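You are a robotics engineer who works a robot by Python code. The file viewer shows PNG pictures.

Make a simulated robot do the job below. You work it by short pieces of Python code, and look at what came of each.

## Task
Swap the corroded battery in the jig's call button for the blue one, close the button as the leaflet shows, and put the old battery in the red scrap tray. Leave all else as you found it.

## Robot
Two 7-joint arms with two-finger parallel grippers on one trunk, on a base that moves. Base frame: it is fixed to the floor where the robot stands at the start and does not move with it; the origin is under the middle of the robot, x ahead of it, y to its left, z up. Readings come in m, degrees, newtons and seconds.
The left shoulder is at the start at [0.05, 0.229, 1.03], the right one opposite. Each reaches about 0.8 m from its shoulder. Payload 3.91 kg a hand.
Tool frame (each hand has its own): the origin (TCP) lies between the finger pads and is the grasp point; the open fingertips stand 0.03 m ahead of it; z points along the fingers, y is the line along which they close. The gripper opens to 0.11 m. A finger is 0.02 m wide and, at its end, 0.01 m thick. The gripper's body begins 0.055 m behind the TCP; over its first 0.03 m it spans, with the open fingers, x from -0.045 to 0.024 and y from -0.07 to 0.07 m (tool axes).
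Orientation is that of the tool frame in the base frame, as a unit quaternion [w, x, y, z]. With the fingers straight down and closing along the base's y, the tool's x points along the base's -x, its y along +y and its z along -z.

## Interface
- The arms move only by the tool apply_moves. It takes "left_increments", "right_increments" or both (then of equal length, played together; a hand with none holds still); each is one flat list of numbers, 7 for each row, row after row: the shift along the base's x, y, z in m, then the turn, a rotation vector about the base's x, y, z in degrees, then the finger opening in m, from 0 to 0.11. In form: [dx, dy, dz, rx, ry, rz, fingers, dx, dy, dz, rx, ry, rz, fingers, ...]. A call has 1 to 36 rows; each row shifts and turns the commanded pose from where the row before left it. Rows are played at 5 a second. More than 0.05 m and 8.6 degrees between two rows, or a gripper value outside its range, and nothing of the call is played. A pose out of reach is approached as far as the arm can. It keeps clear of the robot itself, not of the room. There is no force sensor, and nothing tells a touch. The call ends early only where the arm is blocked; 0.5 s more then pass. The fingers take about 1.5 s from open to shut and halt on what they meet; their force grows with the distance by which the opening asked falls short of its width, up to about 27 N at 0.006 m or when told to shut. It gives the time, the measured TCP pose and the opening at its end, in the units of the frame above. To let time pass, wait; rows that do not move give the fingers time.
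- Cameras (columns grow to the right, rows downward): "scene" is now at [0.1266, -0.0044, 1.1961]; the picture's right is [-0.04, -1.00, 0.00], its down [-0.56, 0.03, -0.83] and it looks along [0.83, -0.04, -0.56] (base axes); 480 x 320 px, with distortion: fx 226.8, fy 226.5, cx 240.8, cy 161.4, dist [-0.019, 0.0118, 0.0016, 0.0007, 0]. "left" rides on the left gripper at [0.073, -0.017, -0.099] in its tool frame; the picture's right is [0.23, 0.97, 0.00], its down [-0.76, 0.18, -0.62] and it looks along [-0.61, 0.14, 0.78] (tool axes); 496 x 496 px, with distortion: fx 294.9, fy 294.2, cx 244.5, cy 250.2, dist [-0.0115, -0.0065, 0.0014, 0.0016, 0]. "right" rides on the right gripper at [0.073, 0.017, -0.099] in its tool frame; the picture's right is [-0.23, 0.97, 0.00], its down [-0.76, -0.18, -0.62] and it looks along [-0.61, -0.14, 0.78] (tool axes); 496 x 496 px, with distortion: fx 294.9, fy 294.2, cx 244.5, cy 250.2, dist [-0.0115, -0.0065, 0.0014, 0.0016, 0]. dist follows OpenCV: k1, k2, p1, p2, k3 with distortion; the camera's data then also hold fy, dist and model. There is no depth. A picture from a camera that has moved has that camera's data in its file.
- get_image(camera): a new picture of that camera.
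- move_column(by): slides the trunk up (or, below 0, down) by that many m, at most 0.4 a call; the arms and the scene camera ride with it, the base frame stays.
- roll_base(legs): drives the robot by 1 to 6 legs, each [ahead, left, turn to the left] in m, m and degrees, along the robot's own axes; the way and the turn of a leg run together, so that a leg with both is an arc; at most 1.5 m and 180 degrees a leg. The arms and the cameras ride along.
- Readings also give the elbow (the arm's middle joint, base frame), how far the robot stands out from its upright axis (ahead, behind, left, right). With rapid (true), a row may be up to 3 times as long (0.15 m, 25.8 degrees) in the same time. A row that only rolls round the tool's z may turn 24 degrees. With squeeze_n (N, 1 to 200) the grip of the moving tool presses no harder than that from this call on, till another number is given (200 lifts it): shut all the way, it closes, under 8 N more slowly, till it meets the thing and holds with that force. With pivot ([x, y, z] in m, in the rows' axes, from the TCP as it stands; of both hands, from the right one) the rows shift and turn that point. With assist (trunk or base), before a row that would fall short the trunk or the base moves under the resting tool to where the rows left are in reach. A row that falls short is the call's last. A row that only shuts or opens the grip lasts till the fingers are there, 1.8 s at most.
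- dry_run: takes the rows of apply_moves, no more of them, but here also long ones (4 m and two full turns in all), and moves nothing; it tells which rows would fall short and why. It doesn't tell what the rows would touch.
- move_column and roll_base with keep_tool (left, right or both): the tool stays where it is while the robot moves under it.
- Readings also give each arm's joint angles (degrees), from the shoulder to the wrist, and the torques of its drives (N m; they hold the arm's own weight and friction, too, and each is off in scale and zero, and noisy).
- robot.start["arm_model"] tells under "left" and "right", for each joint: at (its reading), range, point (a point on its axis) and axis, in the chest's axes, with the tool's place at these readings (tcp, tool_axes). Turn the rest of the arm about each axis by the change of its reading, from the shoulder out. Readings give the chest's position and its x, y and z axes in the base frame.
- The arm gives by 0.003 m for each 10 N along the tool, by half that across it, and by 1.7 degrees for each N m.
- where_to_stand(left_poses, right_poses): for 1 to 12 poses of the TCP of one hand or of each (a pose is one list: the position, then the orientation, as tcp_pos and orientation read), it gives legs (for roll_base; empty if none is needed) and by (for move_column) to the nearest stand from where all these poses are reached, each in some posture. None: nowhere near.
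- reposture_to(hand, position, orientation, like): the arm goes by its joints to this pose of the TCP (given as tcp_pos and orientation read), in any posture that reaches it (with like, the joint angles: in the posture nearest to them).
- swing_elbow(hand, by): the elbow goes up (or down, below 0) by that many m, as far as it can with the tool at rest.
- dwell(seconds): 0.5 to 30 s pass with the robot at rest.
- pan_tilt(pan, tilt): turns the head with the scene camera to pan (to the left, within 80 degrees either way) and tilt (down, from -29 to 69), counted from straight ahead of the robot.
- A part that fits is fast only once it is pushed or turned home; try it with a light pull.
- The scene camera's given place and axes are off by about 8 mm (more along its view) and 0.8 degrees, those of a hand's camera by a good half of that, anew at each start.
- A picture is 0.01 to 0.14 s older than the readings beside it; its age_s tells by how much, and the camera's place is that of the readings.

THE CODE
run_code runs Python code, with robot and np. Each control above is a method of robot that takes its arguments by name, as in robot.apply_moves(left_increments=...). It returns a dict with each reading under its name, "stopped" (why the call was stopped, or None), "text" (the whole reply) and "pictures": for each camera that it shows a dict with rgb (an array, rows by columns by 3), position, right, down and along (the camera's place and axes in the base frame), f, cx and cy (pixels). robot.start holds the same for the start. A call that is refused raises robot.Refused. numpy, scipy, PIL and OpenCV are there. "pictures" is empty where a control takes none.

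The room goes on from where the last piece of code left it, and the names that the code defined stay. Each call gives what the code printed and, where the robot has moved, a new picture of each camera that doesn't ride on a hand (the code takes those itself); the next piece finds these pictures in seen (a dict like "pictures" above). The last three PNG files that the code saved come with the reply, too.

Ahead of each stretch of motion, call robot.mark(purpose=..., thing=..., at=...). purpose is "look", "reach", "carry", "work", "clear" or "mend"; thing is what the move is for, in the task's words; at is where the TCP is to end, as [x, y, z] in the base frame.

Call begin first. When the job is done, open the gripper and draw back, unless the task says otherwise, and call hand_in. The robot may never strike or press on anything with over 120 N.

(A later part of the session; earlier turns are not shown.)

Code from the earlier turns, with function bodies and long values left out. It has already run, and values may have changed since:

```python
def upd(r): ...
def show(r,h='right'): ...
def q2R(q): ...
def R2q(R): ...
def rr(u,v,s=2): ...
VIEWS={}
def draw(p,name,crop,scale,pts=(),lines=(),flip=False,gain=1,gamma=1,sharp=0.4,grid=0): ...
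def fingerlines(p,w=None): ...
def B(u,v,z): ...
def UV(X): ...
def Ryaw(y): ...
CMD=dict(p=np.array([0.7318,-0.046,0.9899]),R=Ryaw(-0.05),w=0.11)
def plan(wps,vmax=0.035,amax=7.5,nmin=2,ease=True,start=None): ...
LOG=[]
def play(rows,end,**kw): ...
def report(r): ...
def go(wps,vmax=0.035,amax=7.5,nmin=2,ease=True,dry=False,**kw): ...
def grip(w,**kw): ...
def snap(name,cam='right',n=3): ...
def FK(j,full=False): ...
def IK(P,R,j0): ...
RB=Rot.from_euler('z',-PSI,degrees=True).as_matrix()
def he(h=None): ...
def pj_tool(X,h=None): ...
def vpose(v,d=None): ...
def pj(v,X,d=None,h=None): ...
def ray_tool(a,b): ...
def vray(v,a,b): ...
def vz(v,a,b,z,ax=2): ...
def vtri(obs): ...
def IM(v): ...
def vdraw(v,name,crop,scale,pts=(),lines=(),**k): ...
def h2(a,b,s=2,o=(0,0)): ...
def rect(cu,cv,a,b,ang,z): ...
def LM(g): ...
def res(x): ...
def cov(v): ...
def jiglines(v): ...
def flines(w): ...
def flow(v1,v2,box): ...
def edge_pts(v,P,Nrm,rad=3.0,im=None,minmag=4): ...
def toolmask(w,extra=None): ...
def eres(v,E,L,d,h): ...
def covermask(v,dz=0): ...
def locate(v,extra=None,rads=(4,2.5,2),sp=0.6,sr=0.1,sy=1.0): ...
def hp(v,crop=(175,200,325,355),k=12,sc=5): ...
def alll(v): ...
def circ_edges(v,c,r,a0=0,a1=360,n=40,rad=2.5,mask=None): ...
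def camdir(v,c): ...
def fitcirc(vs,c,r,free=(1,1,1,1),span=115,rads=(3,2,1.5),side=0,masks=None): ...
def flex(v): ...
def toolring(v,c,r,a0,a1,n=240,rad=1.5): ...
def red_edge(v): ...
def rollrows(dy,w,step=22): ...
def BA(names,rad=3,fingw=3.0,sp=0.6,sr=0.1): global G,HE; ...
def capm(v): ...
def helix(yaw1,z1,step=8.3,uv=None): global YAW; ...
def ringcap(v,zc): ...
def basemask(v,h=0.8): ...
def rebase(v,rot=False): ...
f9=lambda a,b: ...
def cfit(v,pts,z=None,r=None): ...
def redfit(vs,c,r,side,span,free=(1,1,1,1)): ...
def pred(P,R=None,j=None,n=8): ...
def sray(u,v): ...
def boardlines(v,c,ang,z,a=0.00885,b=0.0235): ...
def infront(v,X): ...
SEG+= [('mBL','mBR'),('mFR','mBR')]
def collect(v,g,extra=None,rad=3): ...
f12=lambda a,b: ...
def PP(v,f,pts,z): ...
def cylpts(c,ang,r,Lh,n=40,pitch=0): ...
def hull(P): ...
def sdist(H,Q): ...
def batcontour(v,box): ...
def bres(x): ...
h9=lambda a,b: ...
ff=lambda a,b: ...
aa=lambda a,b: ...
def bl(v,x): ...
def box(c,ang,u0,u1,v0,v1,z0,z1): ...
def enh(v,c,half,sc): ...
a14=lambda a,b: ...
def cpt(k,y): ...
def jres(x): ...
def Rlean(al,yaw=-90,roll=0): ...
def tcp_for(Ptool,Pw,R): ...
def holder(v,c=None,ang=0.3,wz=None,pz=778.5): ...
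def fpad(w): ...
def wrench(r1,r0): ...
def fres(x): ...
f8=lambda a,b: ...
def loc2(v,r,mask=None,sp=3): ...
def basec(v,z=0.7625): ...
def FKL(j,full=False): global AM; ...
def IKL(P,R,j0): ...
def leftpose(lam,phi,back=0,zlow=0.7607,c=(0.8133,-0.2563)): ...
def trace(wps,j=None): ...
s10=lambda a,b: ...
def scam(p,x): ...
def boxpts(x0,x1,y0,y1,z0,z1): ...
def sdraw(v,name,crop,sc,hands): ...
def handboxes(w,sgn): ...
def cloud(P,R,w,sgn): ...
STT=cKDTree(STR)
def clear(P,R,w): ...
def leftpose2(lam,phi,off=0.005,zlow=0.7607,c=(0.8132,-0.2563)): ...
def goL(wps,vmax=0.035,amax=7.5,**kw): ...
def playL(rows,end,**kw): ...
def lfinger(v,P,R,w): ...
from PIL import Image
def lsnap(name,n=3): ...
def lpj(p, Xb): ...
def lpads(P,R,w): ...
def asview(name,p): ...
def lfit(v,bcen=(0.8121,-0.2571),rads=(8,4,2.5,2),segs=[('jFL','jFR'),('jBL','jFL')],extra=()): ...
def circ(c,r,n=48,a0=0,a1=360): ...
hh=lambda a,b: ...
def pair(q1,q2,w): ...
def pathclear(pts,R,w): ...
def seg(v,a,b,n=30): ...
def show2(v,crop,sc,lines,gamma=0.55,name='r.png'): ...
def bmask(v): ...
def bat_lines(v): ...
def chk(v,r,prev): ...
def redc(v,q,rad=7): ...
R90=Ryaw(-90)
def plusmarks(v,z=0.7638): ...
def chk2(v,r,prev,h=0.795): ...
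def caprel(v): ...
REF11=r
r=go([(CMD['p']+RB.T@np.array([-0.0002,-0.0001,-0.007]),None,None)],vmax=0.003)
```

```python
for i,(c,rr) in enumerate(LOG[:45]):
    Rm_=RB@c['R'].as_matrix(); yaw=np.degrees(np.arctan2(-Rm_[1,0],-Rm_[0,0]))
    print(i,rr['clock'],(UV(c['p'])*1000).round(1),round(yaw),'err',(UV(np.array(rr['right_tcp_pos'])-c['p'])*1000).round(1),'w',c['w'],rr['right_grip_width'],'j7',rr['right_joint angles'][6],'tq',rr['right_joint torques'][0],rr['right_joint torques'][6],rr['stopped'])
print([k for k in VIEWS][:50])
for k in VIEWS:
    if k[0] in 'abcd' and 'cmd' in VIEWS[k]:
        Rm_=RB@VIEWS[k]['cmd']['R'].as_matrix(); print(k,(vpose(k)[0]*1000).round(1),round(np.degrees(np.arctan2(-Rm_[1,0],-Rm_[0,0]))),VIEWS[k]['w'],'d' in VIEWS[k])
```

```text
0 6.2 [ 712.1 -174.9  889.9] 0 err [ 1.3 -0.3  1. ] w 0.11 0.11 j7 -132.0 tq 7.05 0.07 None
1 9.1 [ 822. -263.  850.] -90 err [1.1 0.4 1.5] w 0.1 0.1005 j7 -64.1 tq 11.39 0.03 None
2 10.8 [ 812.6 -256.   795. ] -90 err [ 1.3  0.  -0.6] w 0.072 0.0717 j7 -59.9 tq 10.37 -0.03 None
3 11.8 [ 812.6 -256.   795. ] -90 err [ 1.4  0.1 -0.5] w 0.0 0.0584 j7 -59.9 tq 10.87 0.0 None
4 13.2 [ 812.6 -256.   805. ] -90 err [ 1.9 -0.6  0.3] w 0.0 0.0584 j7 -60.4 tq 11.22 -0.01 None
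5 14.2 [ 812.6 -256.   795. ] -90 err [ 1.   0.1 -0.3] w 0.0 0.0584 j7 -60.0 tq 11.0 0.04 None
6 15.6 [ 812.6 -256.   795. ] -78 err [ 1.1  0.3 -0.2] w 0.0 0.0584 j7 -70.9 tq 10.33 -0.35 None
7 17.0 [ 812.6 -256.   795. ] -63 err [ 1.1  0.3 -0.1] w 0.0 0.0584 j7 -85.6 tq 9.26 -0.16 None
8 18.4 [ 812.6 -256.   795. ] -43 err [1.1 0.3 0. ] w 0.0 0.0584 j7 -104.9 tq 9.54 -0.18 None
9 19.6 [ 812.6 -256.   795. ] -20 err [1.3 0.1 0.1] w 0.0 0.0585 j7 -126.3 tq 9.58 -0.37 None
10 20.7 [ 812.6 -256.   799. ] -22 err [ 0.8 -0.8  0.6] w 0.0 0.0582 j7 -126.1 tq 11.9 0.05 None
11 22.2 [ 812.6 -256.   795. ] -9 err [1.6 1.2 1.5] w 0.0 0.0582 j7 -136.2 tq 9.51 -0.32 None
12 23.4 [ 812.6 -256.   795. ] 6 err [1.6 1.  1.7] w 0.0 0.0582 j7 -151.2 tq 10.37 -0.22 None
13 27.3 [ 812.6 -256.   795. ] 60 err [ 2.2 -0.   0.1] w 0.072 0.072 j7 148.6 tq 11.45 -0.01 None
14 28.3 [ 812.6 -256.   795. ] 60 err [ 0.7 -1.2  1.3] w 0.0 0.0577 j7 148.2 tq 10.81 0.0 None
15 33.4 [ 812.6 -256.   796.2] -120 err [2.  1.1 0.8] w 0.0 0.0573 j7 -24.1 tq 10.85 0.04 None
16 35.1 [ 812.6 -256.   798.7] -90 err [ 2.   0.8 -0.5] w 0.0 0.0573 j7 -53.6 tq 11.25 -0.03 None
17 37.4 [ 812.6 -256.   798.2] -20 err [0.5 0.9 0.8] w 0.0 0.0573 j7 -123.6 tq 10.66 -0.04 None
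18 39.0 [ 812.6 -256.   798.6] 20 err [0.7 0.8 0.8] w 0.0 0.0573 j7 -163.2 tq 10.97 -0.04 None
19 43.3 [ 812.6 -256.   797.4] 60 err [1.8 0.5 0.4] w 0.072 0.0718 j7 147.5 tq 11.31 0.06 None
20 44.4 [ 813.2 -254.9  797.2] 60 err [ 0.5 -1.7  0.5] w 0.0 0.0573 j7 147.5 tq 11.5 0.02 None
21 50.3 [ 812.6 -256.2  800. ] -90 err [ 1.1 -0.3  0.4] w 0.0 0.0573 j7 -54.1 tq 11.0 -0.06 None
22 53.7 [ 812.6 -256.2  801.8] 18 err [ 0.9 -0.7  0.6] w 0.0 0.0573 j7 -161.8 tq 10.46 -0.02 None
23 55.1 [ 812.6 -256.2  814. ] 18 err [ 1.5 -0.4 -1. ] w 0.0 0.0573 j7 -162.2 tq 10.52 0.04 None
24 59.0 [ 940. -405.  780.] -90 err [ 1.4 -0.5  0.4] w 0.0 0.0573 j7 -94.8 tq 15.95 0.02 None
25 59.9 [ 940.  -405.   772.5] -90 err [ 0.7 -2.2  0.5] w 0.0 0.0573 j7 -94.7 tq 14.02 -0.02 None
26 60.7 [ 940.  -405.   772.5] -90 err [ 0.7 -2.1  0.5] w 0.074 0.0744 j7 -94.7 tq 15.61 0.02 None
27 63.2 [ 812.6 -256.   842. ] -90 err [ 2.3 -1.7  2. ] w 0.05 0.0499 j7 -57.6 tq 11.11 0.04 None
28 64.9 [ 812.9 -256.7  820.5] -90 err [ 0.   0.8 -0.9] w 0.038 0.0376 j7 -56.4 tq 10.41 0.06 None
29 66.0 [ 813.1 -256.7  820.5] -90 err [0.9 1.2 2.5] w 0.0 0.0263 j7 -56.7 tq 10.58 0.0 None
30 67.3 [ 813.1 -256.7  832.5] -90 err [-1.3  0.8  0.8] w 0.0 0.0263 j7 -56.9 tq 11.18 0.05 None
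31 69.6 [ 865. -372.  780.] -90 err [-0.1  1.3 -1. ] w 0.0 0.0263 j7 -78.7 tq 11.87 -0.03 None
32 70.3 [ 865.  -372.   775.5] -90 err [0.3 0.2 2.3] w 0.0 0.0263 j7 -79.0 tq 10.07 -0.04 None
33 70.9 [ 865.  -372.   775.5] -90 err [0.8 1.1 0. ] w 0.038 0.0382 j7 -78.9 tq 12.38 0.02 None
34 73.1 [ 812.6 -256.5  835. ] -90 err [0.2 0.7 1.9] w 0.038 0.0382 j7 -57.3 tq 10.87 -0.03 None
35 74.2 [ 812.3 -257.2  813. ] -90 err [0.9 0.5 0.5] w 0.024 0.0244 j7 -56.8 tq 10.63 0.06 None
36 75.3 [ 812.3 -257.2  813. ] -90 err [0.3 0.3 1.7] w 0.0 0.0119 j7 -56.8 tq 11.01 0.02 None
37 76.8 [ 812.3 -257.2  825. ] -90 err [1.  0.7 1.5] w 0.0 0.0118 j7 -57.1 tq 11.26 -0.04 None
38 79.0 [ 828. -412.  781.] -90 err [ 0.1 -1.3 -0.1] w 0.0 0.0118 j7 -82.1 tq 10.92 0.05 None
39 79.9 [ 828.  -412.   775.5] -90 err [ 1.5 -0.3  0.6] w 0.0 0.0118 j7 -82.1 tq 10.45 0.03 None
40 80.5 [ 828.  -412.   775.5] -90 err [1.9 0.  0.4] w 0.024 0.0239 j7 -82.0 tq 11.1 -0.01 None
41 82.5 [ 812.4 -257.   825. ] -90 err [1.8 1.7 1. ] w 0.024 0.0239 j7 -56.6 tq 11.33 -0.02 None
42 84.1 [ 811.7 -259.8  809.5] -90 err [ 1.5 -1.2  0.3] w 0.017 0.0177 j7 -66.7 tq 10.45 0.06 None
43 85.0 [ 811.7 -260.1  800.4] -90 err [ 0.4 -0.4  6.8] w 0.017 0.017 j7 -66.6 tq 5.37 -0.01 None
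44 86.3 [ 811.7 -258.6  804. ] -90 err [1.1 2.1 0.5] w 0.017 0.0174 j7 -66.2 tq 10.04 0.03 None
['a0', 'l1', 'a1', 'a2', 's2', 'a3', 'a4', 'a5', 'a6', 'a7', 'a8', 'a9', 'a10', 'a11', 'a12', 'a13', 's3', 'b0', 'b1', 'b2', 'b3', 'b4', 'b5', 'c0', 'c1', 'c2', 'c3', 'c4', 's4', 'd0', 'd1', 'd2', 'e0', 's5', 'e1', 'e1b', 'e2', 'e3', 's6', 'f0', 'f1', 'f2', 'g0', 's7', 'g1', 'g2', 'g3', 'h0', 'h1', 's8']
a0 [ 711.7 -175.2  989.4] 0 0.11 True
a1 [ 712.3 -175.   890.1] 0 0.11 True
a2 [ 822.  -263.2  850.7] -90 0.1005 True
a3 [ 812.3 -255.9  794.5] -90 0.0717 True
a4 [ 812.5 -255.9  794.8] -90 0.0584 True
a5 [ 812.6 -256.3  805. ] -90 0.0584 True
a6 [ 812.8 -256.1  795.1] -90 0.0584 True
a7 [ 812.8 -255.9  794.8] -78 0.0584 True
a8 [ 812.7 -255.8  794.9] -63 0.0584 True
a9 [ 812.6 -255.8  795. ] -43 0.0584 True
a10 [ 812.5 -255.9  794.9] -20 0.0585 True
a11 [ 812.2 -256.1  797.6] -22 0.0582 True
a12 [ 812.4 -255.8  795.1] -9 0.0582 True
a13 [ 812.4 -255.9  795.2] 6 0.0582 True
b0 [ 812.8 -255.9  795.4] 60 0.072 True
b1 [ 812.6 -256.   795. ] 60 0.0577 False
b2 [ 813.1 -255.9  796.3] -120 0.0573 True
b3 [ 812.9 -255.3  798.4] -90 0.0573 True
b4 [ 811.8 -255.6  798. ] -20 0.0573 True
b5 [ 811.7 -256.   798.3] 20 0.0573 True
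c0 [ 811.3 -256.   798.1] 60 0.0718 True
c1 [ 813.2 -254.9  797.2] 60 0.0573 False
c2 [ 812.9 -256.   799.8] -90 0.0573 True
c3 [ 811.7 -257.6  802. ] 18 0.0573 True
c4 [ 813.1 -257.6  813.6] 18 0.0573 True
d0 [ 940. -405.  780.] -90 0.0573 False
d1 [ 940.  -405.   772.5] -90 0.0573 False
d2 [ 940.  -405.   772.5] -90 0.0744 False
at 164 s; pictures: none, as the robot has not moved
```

```python
VIEWS['q1']['d']=np.array([0.04,-0.1,0.02,0.03,0,0.13])
for v in['q1','p1','p2','t4']:
    try:
        x_,e=fitcirc([v],[0.94,-0.407,0.7408],0.029,(1,1,0,0),span=45,rads=(6,4,2),masks={v:toolmask(VIEWS[v]['w'])}); print(v,(x_*1000).round(2),round(e,2))
    except Exception as ex: print(v,ex)
pts=[h2(a,b,3,(0,100)) for a,b in[(153,470),(175,508),(230,524),(300,503),(355,458),(370,412),(350,373),(300,362),(230,382),(175,423)]]
print(cfit('q1',pts,r=0.0173), cfit('q1',pts,z=0.7715))
COVP=B(0.9405,-0.4065,0.776)
go([(CMD['p']+[0,0,0.022],None,0.04),(B(0.87,-0.32,0.845),R90,0.074),(COVP+[0,0,0.04],R90,0.074),(COVP,R90,0.074)],dry=True)
print(pred(UV(COVP),R90))
Image.fromarray(np.hstack([vdraw(v,None,(150,170,350,400),4) for v in['a3','d2']])).save('r.png')
Image.fromarray(np.hstack([vdraw(v,None,(150,170,350,400),4) for v in['c3','c4']])).save('r2.png')
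```

```text
q1 [ 939.22 -407.18  740.8    29.  ] 0.04
p1 [ 938.63 -406.9   740.8    29.  ] 0.1
p2 [ 938.85 -406.95  740.8    29.  ] 0.08
t4 [ 939.33 -407.68  740.8    29.  ] 0.09
(array([ 867.993, -284.844,  886.363]), array([0., 0., 0., 0., 0., 0., 0., 0., 0., 0.])) (array([ 938.5348, -407.3357,   17.204 ]), array([ 0.47,  0.01,  0.16, -0.33, -0.14, -0.09,  0.54,  0.15, -0.65, -0.12]))
9 every row is in reach
(array([-63., 141.,  27.,  48., -43.,  75., -99.]), np.float64(0.0), array([ 0.653, -0.346,  1.031]))
at 164 s; pictures: scene, r.png, r2.png
```

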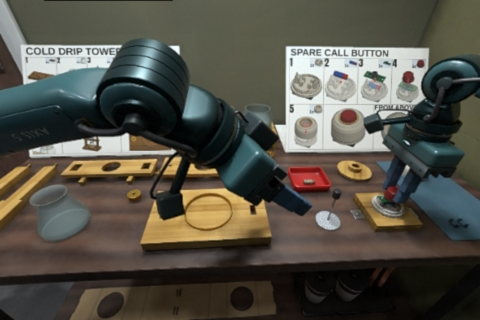

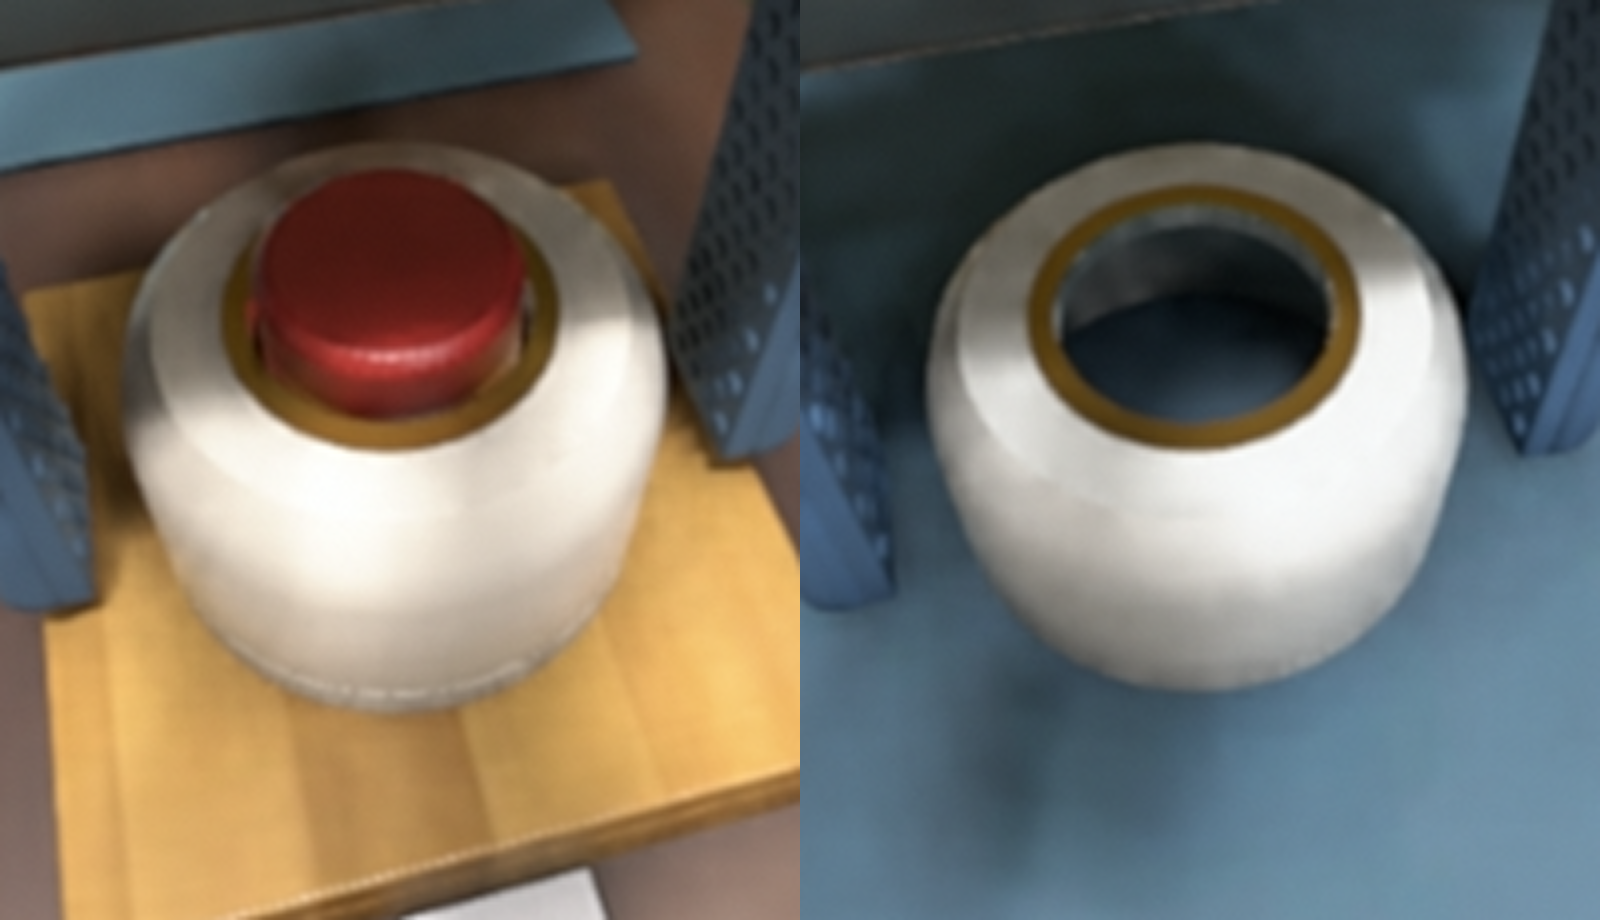

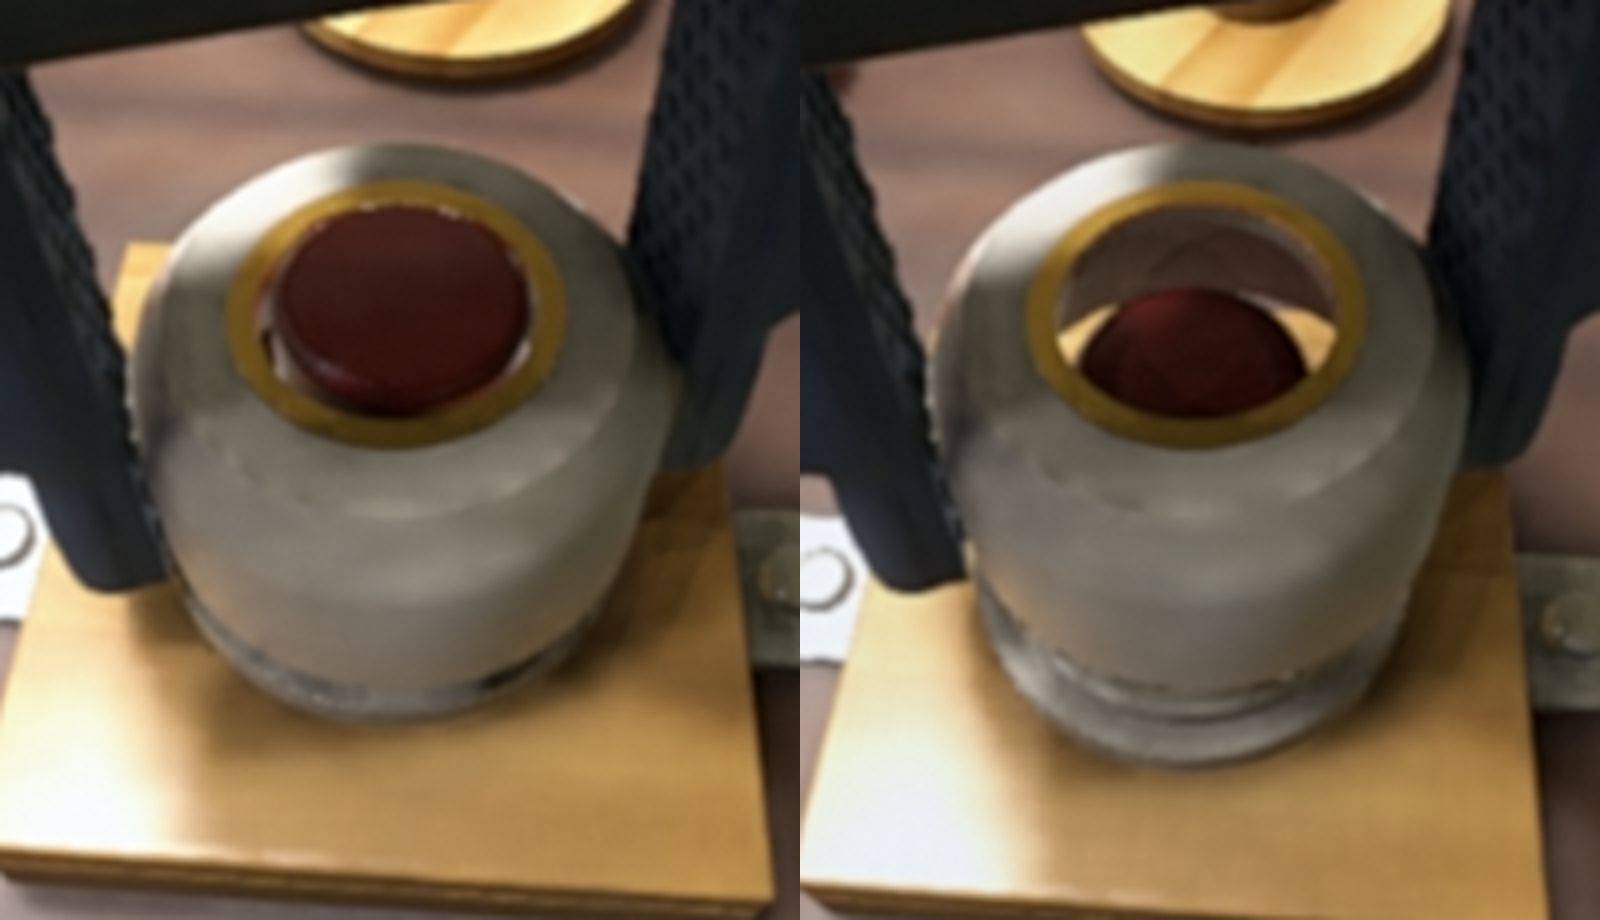

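```python
robot.mark(purpose='clear',thing='red cap',at=[float(x) for x in CMD['p']+[0,0,0.022]])
rows,end=plan([(CMD['p']+[0,0,0.0015],None,None)],0.004,nmin=1,ease=False)
r=play(rows+[[0,0,0,0,0,0,0.037]],dict(end,w=0.037))
snap('q6')
COVP=B(0.9389,-0.4070,0.776)
robot.mark(purpose='reach',thing='white cover',at=[float(x) for x in COVP])
r=go([(CMD['p']+[0,0,0.022],None,0.045),(B(0.87,-0.32,0.845),R90,0.076),(COVP+[-0.004,0.004,0.05],R90,0.076),(COVP+[0,0,0.028],R90,0.076)],vmax=0.03)
REF12=r
snap('r1'); VIEWS['r1']['d']=np.array([0,0,0,0.03,0,0.13])
x_,e=fitcirc(['r1'],[0.9389,-0.407,0.7408],0.029,(1,1,0,0),span=60,rads=(5,3,2),masks={'r1':toolmask(0.076)}); print((x_*1000).round(2),round(e,2))
Image.fromarray(np.hstack([vdraw('q6',None,(150,170,350,400),4),vdraw('r1',None,(150,170,350,400),4,lines=fpad(0.076)+[pj('r1',circ(x_[:3],x_[3])),pj('r1',circ([x_[0],x_[1],0.7715],0.0173))])])).save('r.png')
```

```text
t 164.2 stop None cmd [ 0.8132 -0.2564  0.8213] err mm [ 0.9 -0.5  1.5] deg [ 0.    0.   -0.06] w 0.0375
   j [-42.4, 123.8, 42.3, 103.8, -67.3, 79.6, -55.2] tq [10.95, 4.68, 5.61, -2.57, 0.02, 0.0, 0.03] elbow [ 0.558 -0.41   1.058]
t 166.5 stop None cmd [ 0.9389 -0.407   0.804 ] err mm [ 0.8 -1.5  1.3] deg [-0.16  0.01 -0.13] w 0.0759
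   j [-64.4, 136.4, 44.0, 48.3, -58.1, 83.0, -94.8] tq [15.76, 3.17, 3.5, -3.36, -0.07, -0.06, 0.06] elbow [ 0.641 -0.365  1.02 ]
[ 938.82 -406.35  740.8    29.  ] 0.19
at 166 s; pictures: scene, r.png
```

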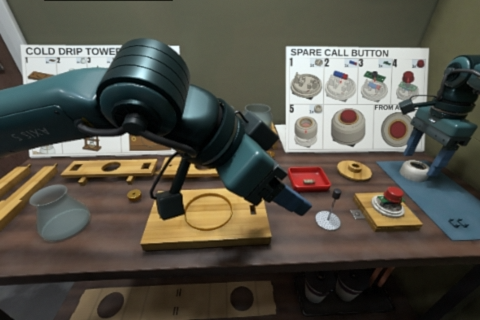

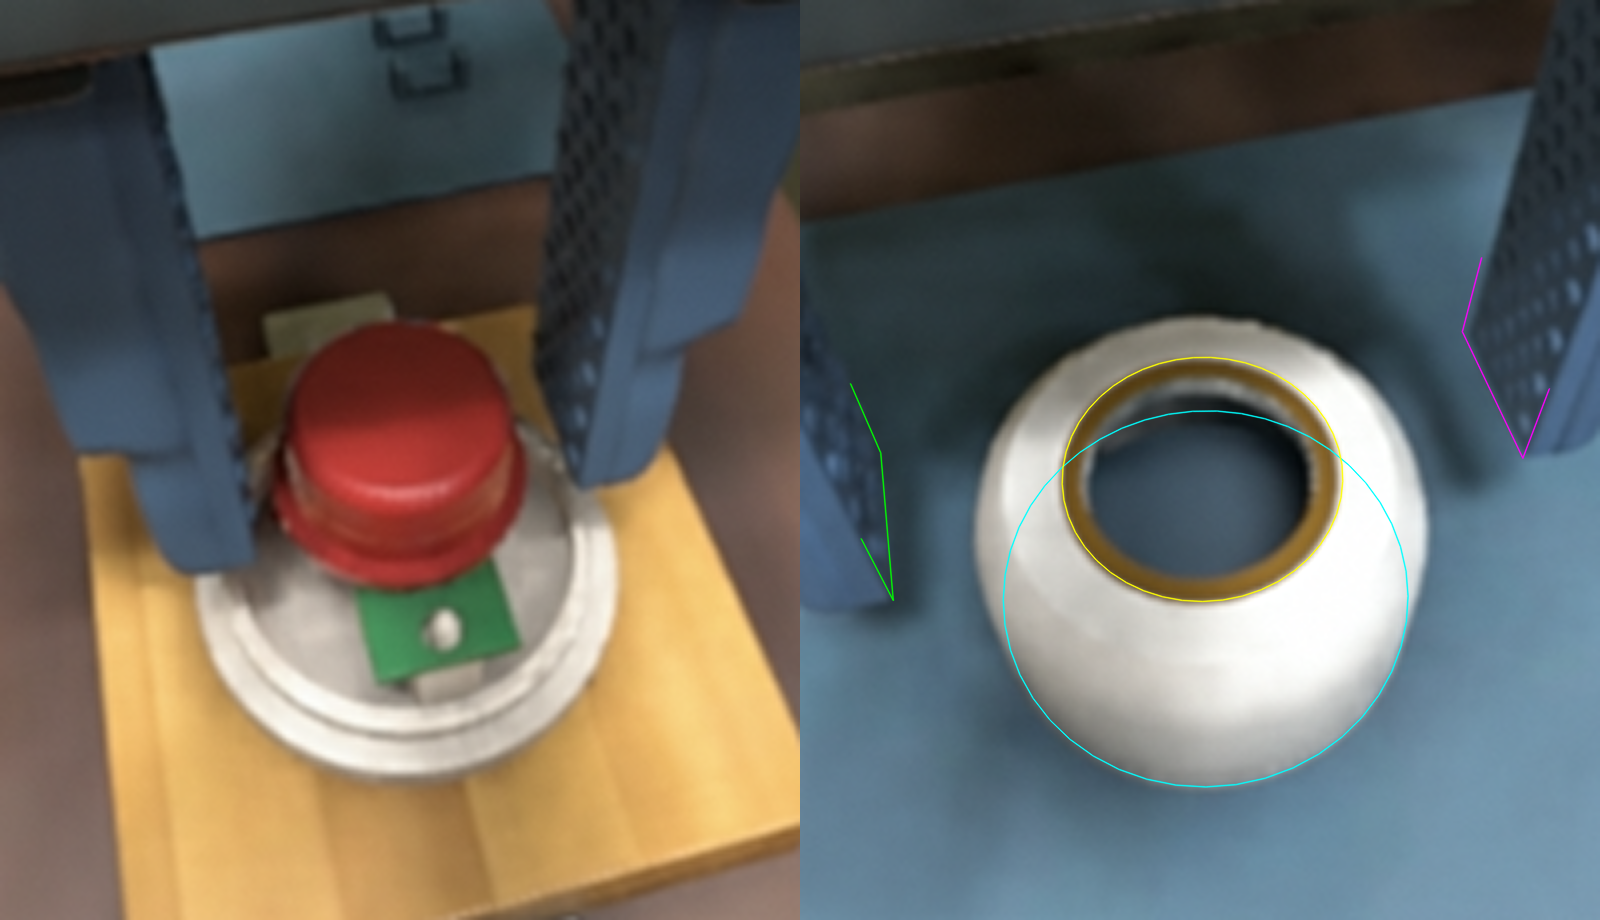

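```python
r=go([(COVP+RB.T@np.array([0,0.0006,0]),R90,0.07)],vmax=0.009)
print(wrench(r,REF12))
def covrel(v,z0=-0.0045,quiet=False):
    """ring's outer edge in the tool frame (all round), radius fixed"""
    t,R=vpose(v); x_,e=fitcirc([v],t+[0,0,z0],0.0172,(1,1,1,0),span=175,rads=(3,2,1.5),masks={v:np.zeros((496,496),np.uint8)})
    q=R.T@(x_[:3]-t)*1000
    if not quiet: print('ring',(x_[:3]*1000).round(2),'in tool',q.round(2),round(e,2))
    return x_[:3],q
snap('r2'); VIEWS['r2']['d']=np.zeros(6)
xr,q=covrel('r2')
VIEWS['d2']['d']=np.zeros(6); covrel('d2',-0.001); covrel('c3',-0.001); covrel('c4',-0.001)
vdraw('r2','r.png',(150,170,350,400),4,lines=fpad(0.07)+[pj('r2',circ(xr,0.0172))])
```

```text
t 168.0 stop None cmd [ 0.9389 -0.4064  0.776 ] err mm [ 1.6 -0.1  1. ] deg [-0.09 -0.07 -0.13] w 0.0695
   j [-66.4, 136.1, 42.9, 49.7, -57.4, 79.4, -94.3] tq [15.37, 2.82, 3.64, -3.2, -0.05, -0.07, 0.07] elbow [ 0.645 -0.362  1.012]
(array([ 0.1, -0. ,  0.6]), array([-0.02,  0.03,  0.01]))
ring [ 939.19 -407.3   770.61] in tool [-0.9   0.29  5.39] 0.09
ring [ 940.14 -404.81  772.23] in tool [0.19 0.14 0.27] 0.13
ring [ 810.73 -257.74  803.01] in tool [ 0.99  0.16 -1.03] 0.18
ring [ 812.1  -257.75  814.68] in tool [ 1.02  0.18 -1.06] 0.23
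at 168 s; pictures: scene, r.png
```

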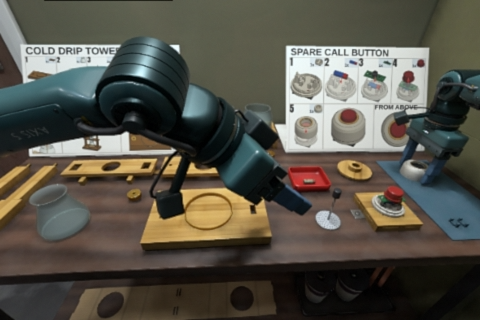

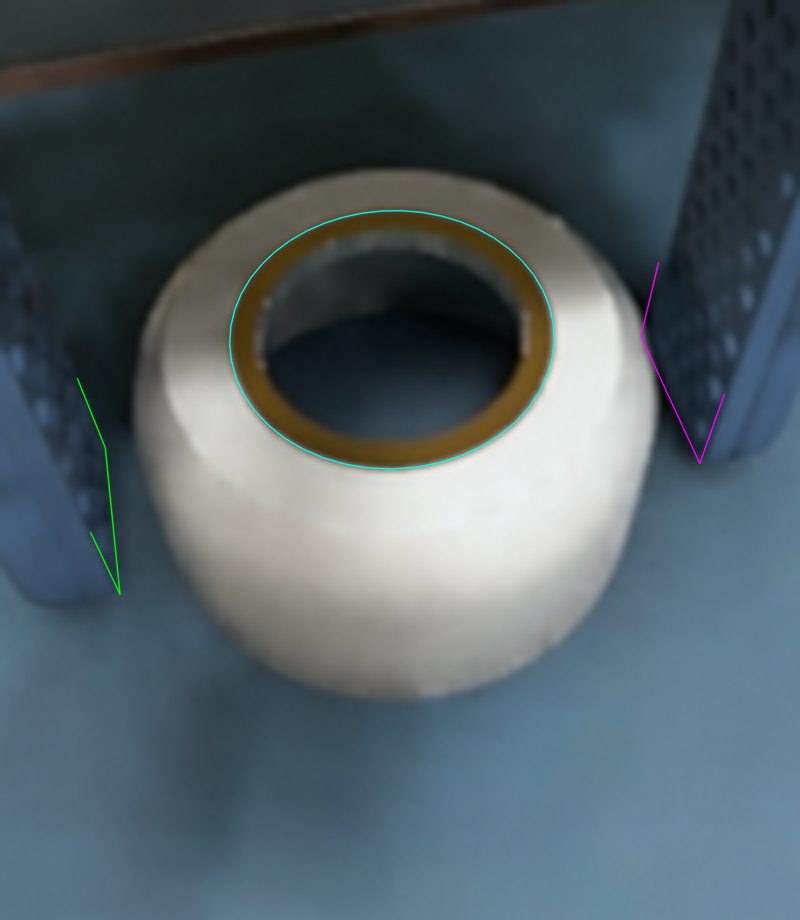

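```python
r=grip(0.0,squeeze_n=25)
print(wrench(r,REF12))
snap('r3'); VIEWS['r3']['d']=np.zeros(6); covrel('r3')
BC=np.array([0.81315,-0.2565])
wp=[(CMD['p']+[0,0,0.03],Ryaw(-84),None),(B(0.90,-0.36,0.85),Ryaw(-52),None),(B(0.83,-0.275,0.86),Ryaw(-5),None),(B(*BC,0.858),Ryaw(12),None),(B(*BC,0.845),Ryaw(18),None)]
go(wp,vmax=0.025,amax=8,dry=True)
for p_,R_,w_ in wp:
    C_,ids=cloud(p_,R_,0.058,1); d2=STT.query(C_)[0]-0.009; print('strainer',d2.min().round(3),end=' ')
```

```text
t 168.9 stop None cmd [ 0.9389 -0.4064  0.776 ] err mm [ 1.5 -0.3  1. ] deg [-0.09 -0.07 -0.13] w 0.0571
   j [-66.4, 136.1, 42.9, 49.7, -57.5, 79.4, -94.3] tq [15.42, 2.98, 3.76, -3.34, 0.06, 0.0, 0.0] elbow [ 0.645 -0.362  1.012]
(array([ 0.3, -0.2,  0.1]), array([-0.11,  0.01, -0.06]))
ring [ 938.95 -407.24  771.24] in tool [-0.84  0.05  4.76] 0.1
15 every row is in reach
strainer 0.235 strainer 0.199 strainer 0.095 strainer 0.076 strainer 0.07
at 169 s; pictures: scene
```

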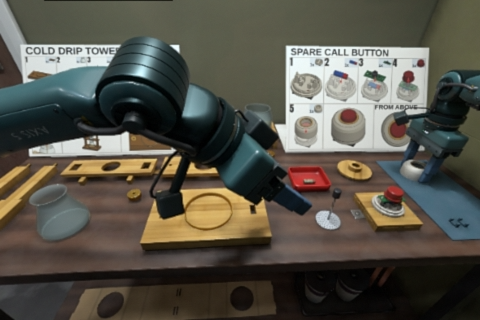

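```python
robot.mark(purpose='carry',thing='white cover (onto the base)',at=[float(x) for x in B(*BC,0.803)])
r=go(wp,vmax=0.025,amax=8); YAW=18
REF13=r
snap('r4')
def cmask(v): 
    t,R=vpose(v); return [pj(v,np.r_[circ([*BC,.755],.030),circ([*BC,.80],.02)]),pj(v,np.r_[circ(t-[0,0,.036],.031),circ(t-[0,0,.012],.031),circ(t-[0,0,.004],.024)])]
VIEWS['r4']['d']=np.zeros(6); loc2('r4',r,mask=cmask('r4')); print(vpose('r4')[0]*1000); covrel('r4')
try: basec('r4',0.7633)
except Exception as ex: print(ex)
vdraw('r4','r.png',(100,150,400,450),4,lines=[seg('r4',*s_) for s_ in SEG if len(seg('r4',*s_))>1]+[pj('r4',circ([*BC,0.7633],0.02955))])
```

```text
t 172.4 stop None cmd [ 0.8132 -0.2565  0.845 ] err mm [ 2.1 -0.2  1.3] deg [ 0.11  0.01 -0.29] w 0.0571
   j [-45.0, 121.8, 50.8, 101.9, -68.3, 86.6, -162.6] tq [10.53, 5.25, 5.47, -2.69, -0.02, -0.02, 0.04] elbow [ 0.559 -0.417  1.046]
r4 d [ 0.12 -1.62  1.21  0.09  0.02 -0.08] 77 0.18
[ 813.2657 -258.1231  846.2138]
ring [ 813.41 -257.88  842.18] in tool [-0.21  0.18  4.03] 0.12
   base [ 812.95 -256.66  763.3    29.4 ] 0.18
at 172 s; pictures: scene, r.png
```

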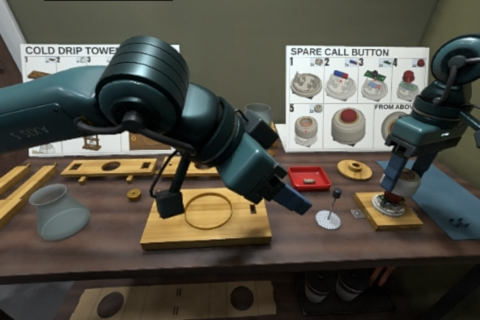

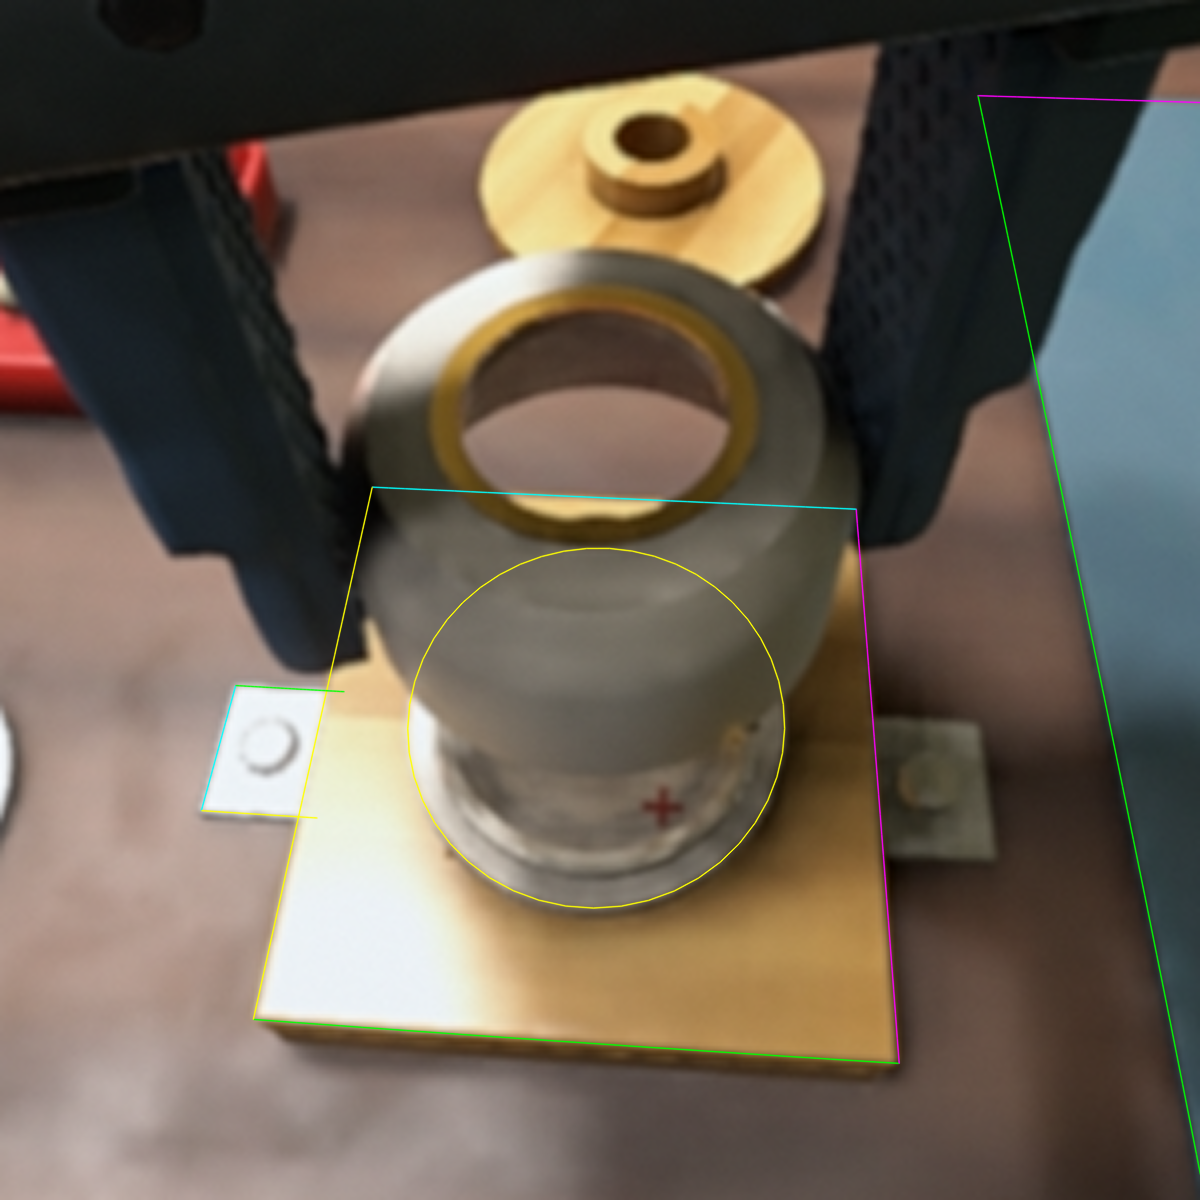

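```python
rebase('r4')
def tcp_cov(R,z,c=(0.8132,-0.2566)): 
    p=B(*c,z)-R.apply([-0.0005,0.0001,0]); p[2]=z; return p
r=go([(tcp_cov(Ryaw(18),0.835),None,None),(tcp_cov(Ryaw(18),0.8125),None,None)],vmax=0.009)
print(wrench(r,REF13))
def chk3(v,r,prev):
    snap(v); VIEWS[v]['d']=np.r_[0,0,0,VIEWS[prev]['d'][3:]]; VIEWS[v]['d'][:3]=(UV(np.array(r['right_tcp_pos'])-CMD['p'])*1000-[1.5,0.7,0.5])*0.6
    locate(v,cmask(v),rads=(5,3,2),sp=3,sr=0.12); print('tcp',(vpose(v)[0]*1000).round(2)); return covrel(v)
chk3('r5',r,'r4')
Image.fromarray(np.hstack([vdraw(v,None,(150,170,350,400),4) for v in['r5','c4']])).save('r.png')
```

```text
t 173.8 stop None cmd [ 0.8128 -0.2568  0.8125] err mm [1.6 1.4 0.7] deg [ 0.11  0.01 -0.29] w 0.0571
   j [-47.7, 121.2, 48.7, 104.3, -70.8, 81.9, -161.4] tq [11.51, 4.14, 5.72, -2.23, 0.03, 0.09, 0.0] elbow [ 0.561 -0.417  1.036]
(array([ 1.8,  0.7, -1.4]), array([-0.1 ,  0.21, -0.04]))
r5 d [-0.8   0.68 -0.22  0.1   0.01 -0.02] 66 0.23
tcp [ 811.95 -256.17  812.28]
ring [ 812.08 -255.96  808.28] in tool [-0.19  0.15  4.  ] 0.12
at 174 s; pictures: scene, r.png
```

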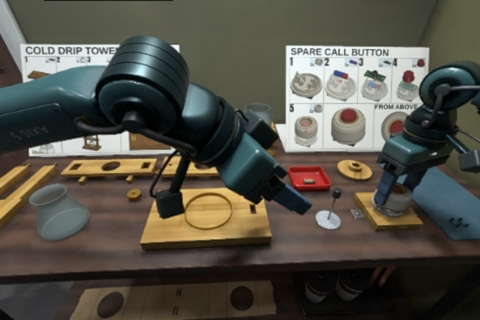

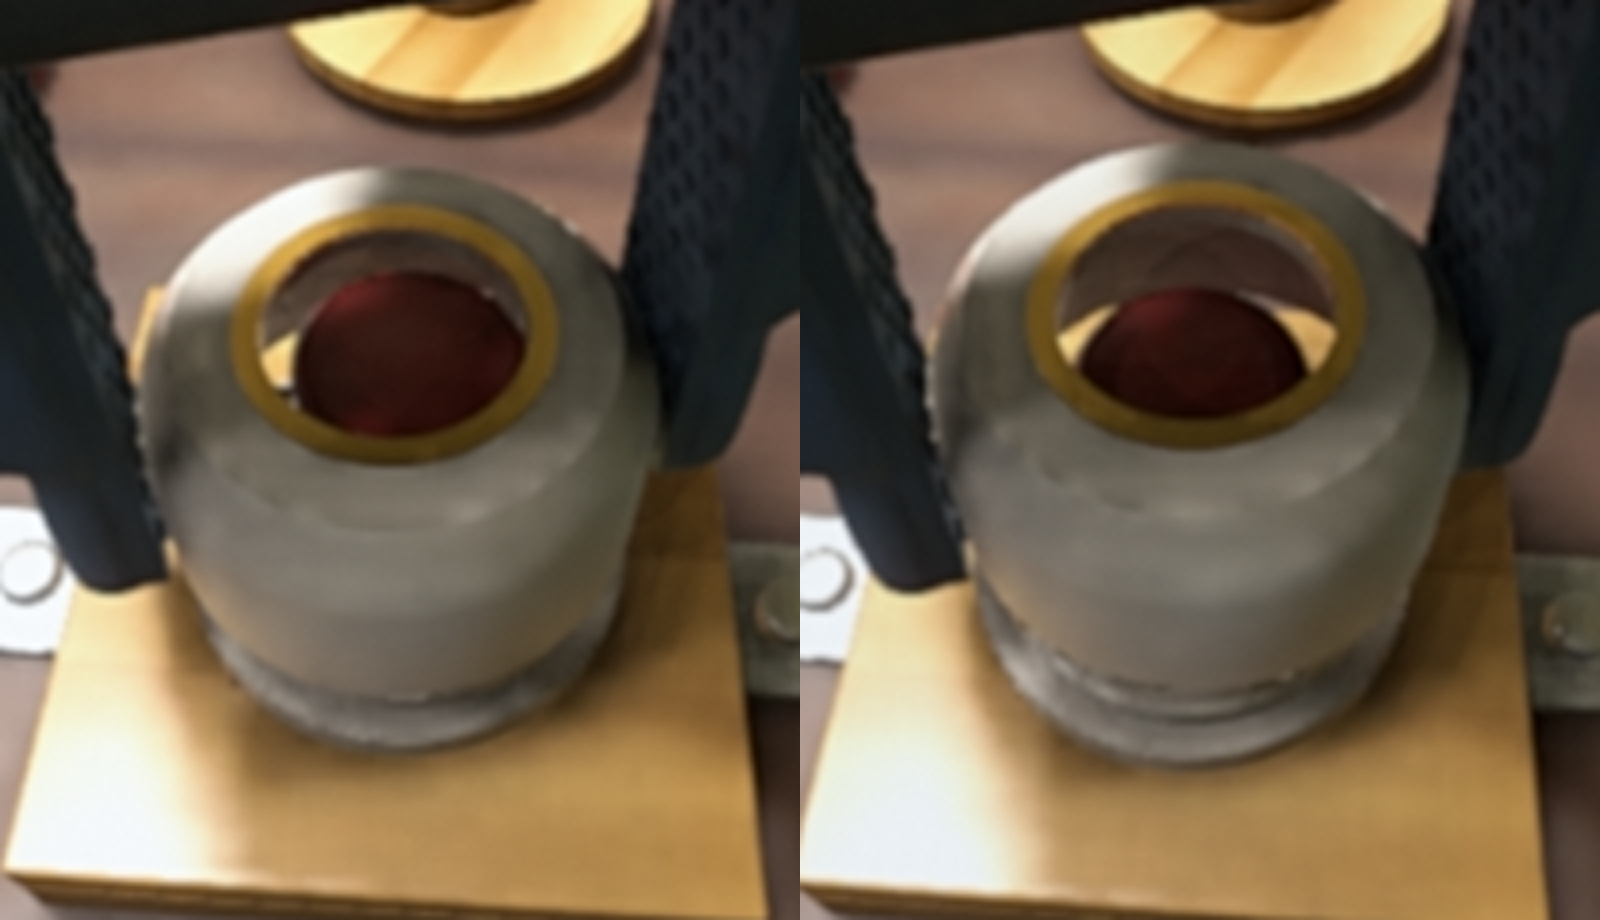

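```python
rebase('r5')
r=go([(tcp_cov(Ryaw(18),0.8108,(0.8131,-0.2565)),None,None),(tcp_cov(Ryaw(18),0.8045,(0.8131,-0.2565)),None,None)],vmax=0.0025)
print(wrench(r,REF13))
chk3('r6',r,'r5')
Image.fromarray(np.hstack([vdraw(v,None,(150,170,350,400),4) for v in['r6','c3']])).save('r.png')
```

```text
t 175.0 stop None cmd [ 0.8127 -0.2567  0.8045] err mm [2.  0.5 1.8] deg [ 0.21  0.24 -0.32] w 0.0571
   j [-48.3, 121.2, 48.2, 104.3, -71.1, 81.2, -161.5] tq [10.39, 5.07, 5.56, -3.0, -0.44, -0.58, 0.02] elbow [ 0.562 -0.419  1.038]
(array([-3.1, -0.1,  1.8]), array([ 0.02,  0.1 , -0.02]))
r6 d [-0.98  0.03  0.99  0.11  0.04  0.01] 63 0.19
tcp [ 811.68 -256.72  805.49]
ring [ 812.42 -256.4   800.95] in tool [-0.8   0.06  4.54] 0.2
at 175 s; pictures: scene, r.png
```

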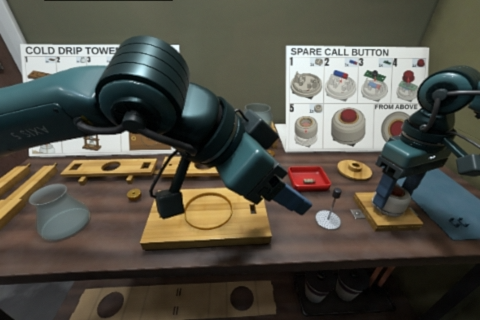

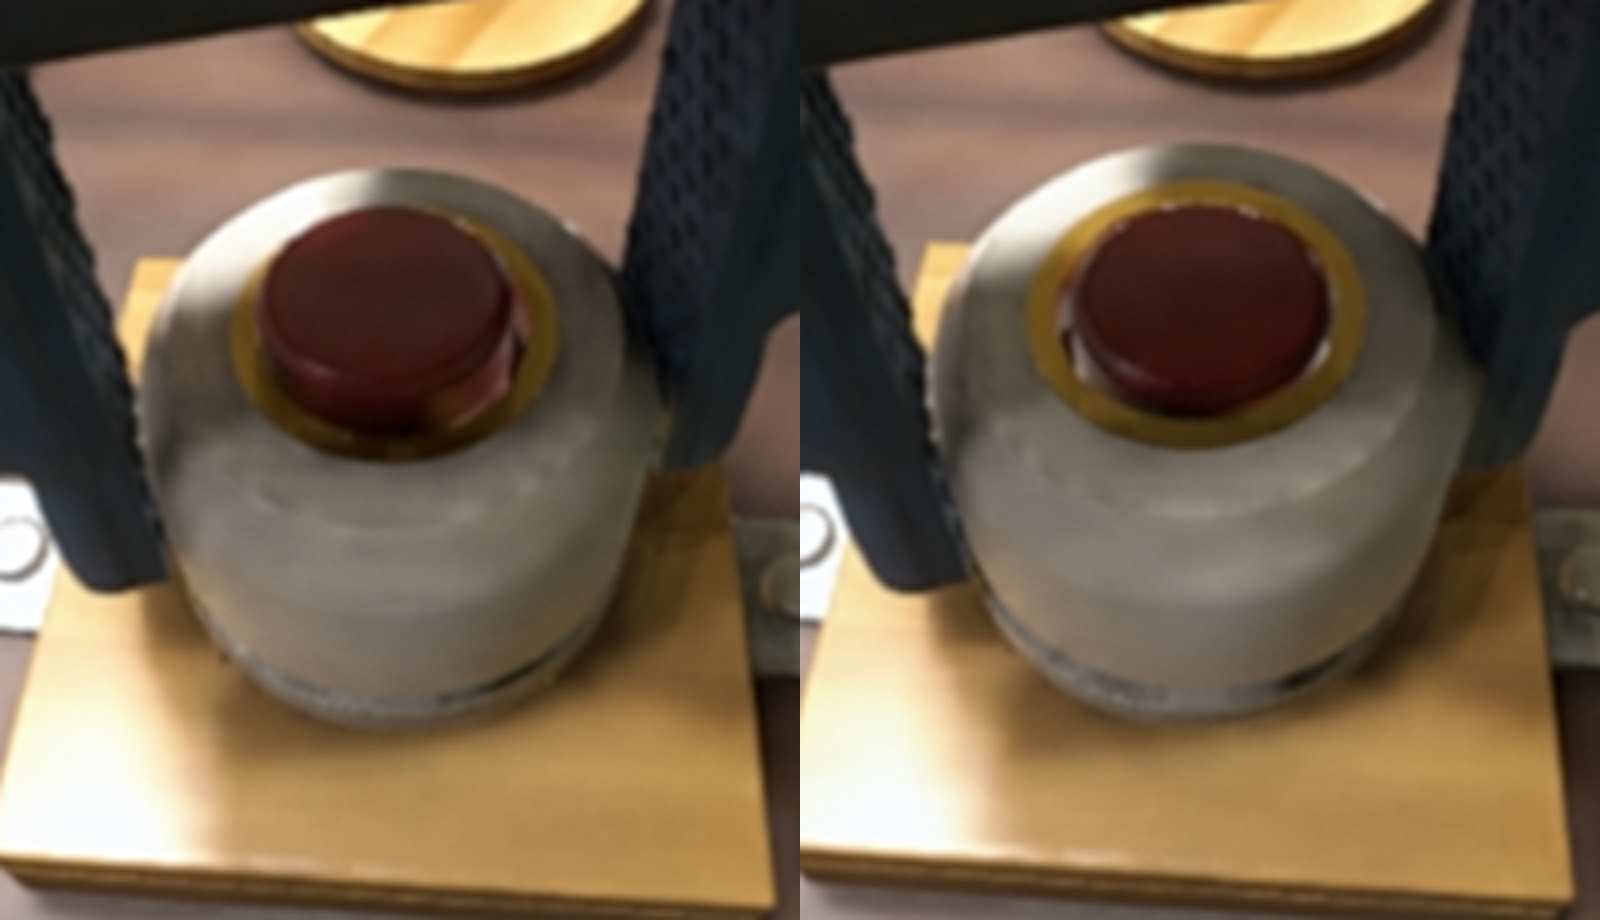

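```python
snap('r6b',n=8); VIEWS['r6b']['d']=VIEWS['r6']['d'].copy()
print(wrench(robot.get_image(camera='right') if False else r,REF13))
Image.fromarray(np.hstack([vdraw(v,None,(200,205,300,300),9,gamma=0.5) for v in['r6b','c3']])).save('r.png')
Image.fromarray(np.hstack([vdraw(v,None,(200,205,300,300),9,gamma=0.5) for v in['b5','r5']])).save('r2.png')
p=lsnap('r6',n=6); draw(dict(rgb=p['rgb'][::-1,::-1]),'l.png',(235,270,335,370),10,gamma=1.2)
```

```text
(array([-3.1, -0.1,  1.8]), array([ 0.02,  0.1 , -0.02]))
at 175 s; pictures: r.png, r2.png, l.png
```

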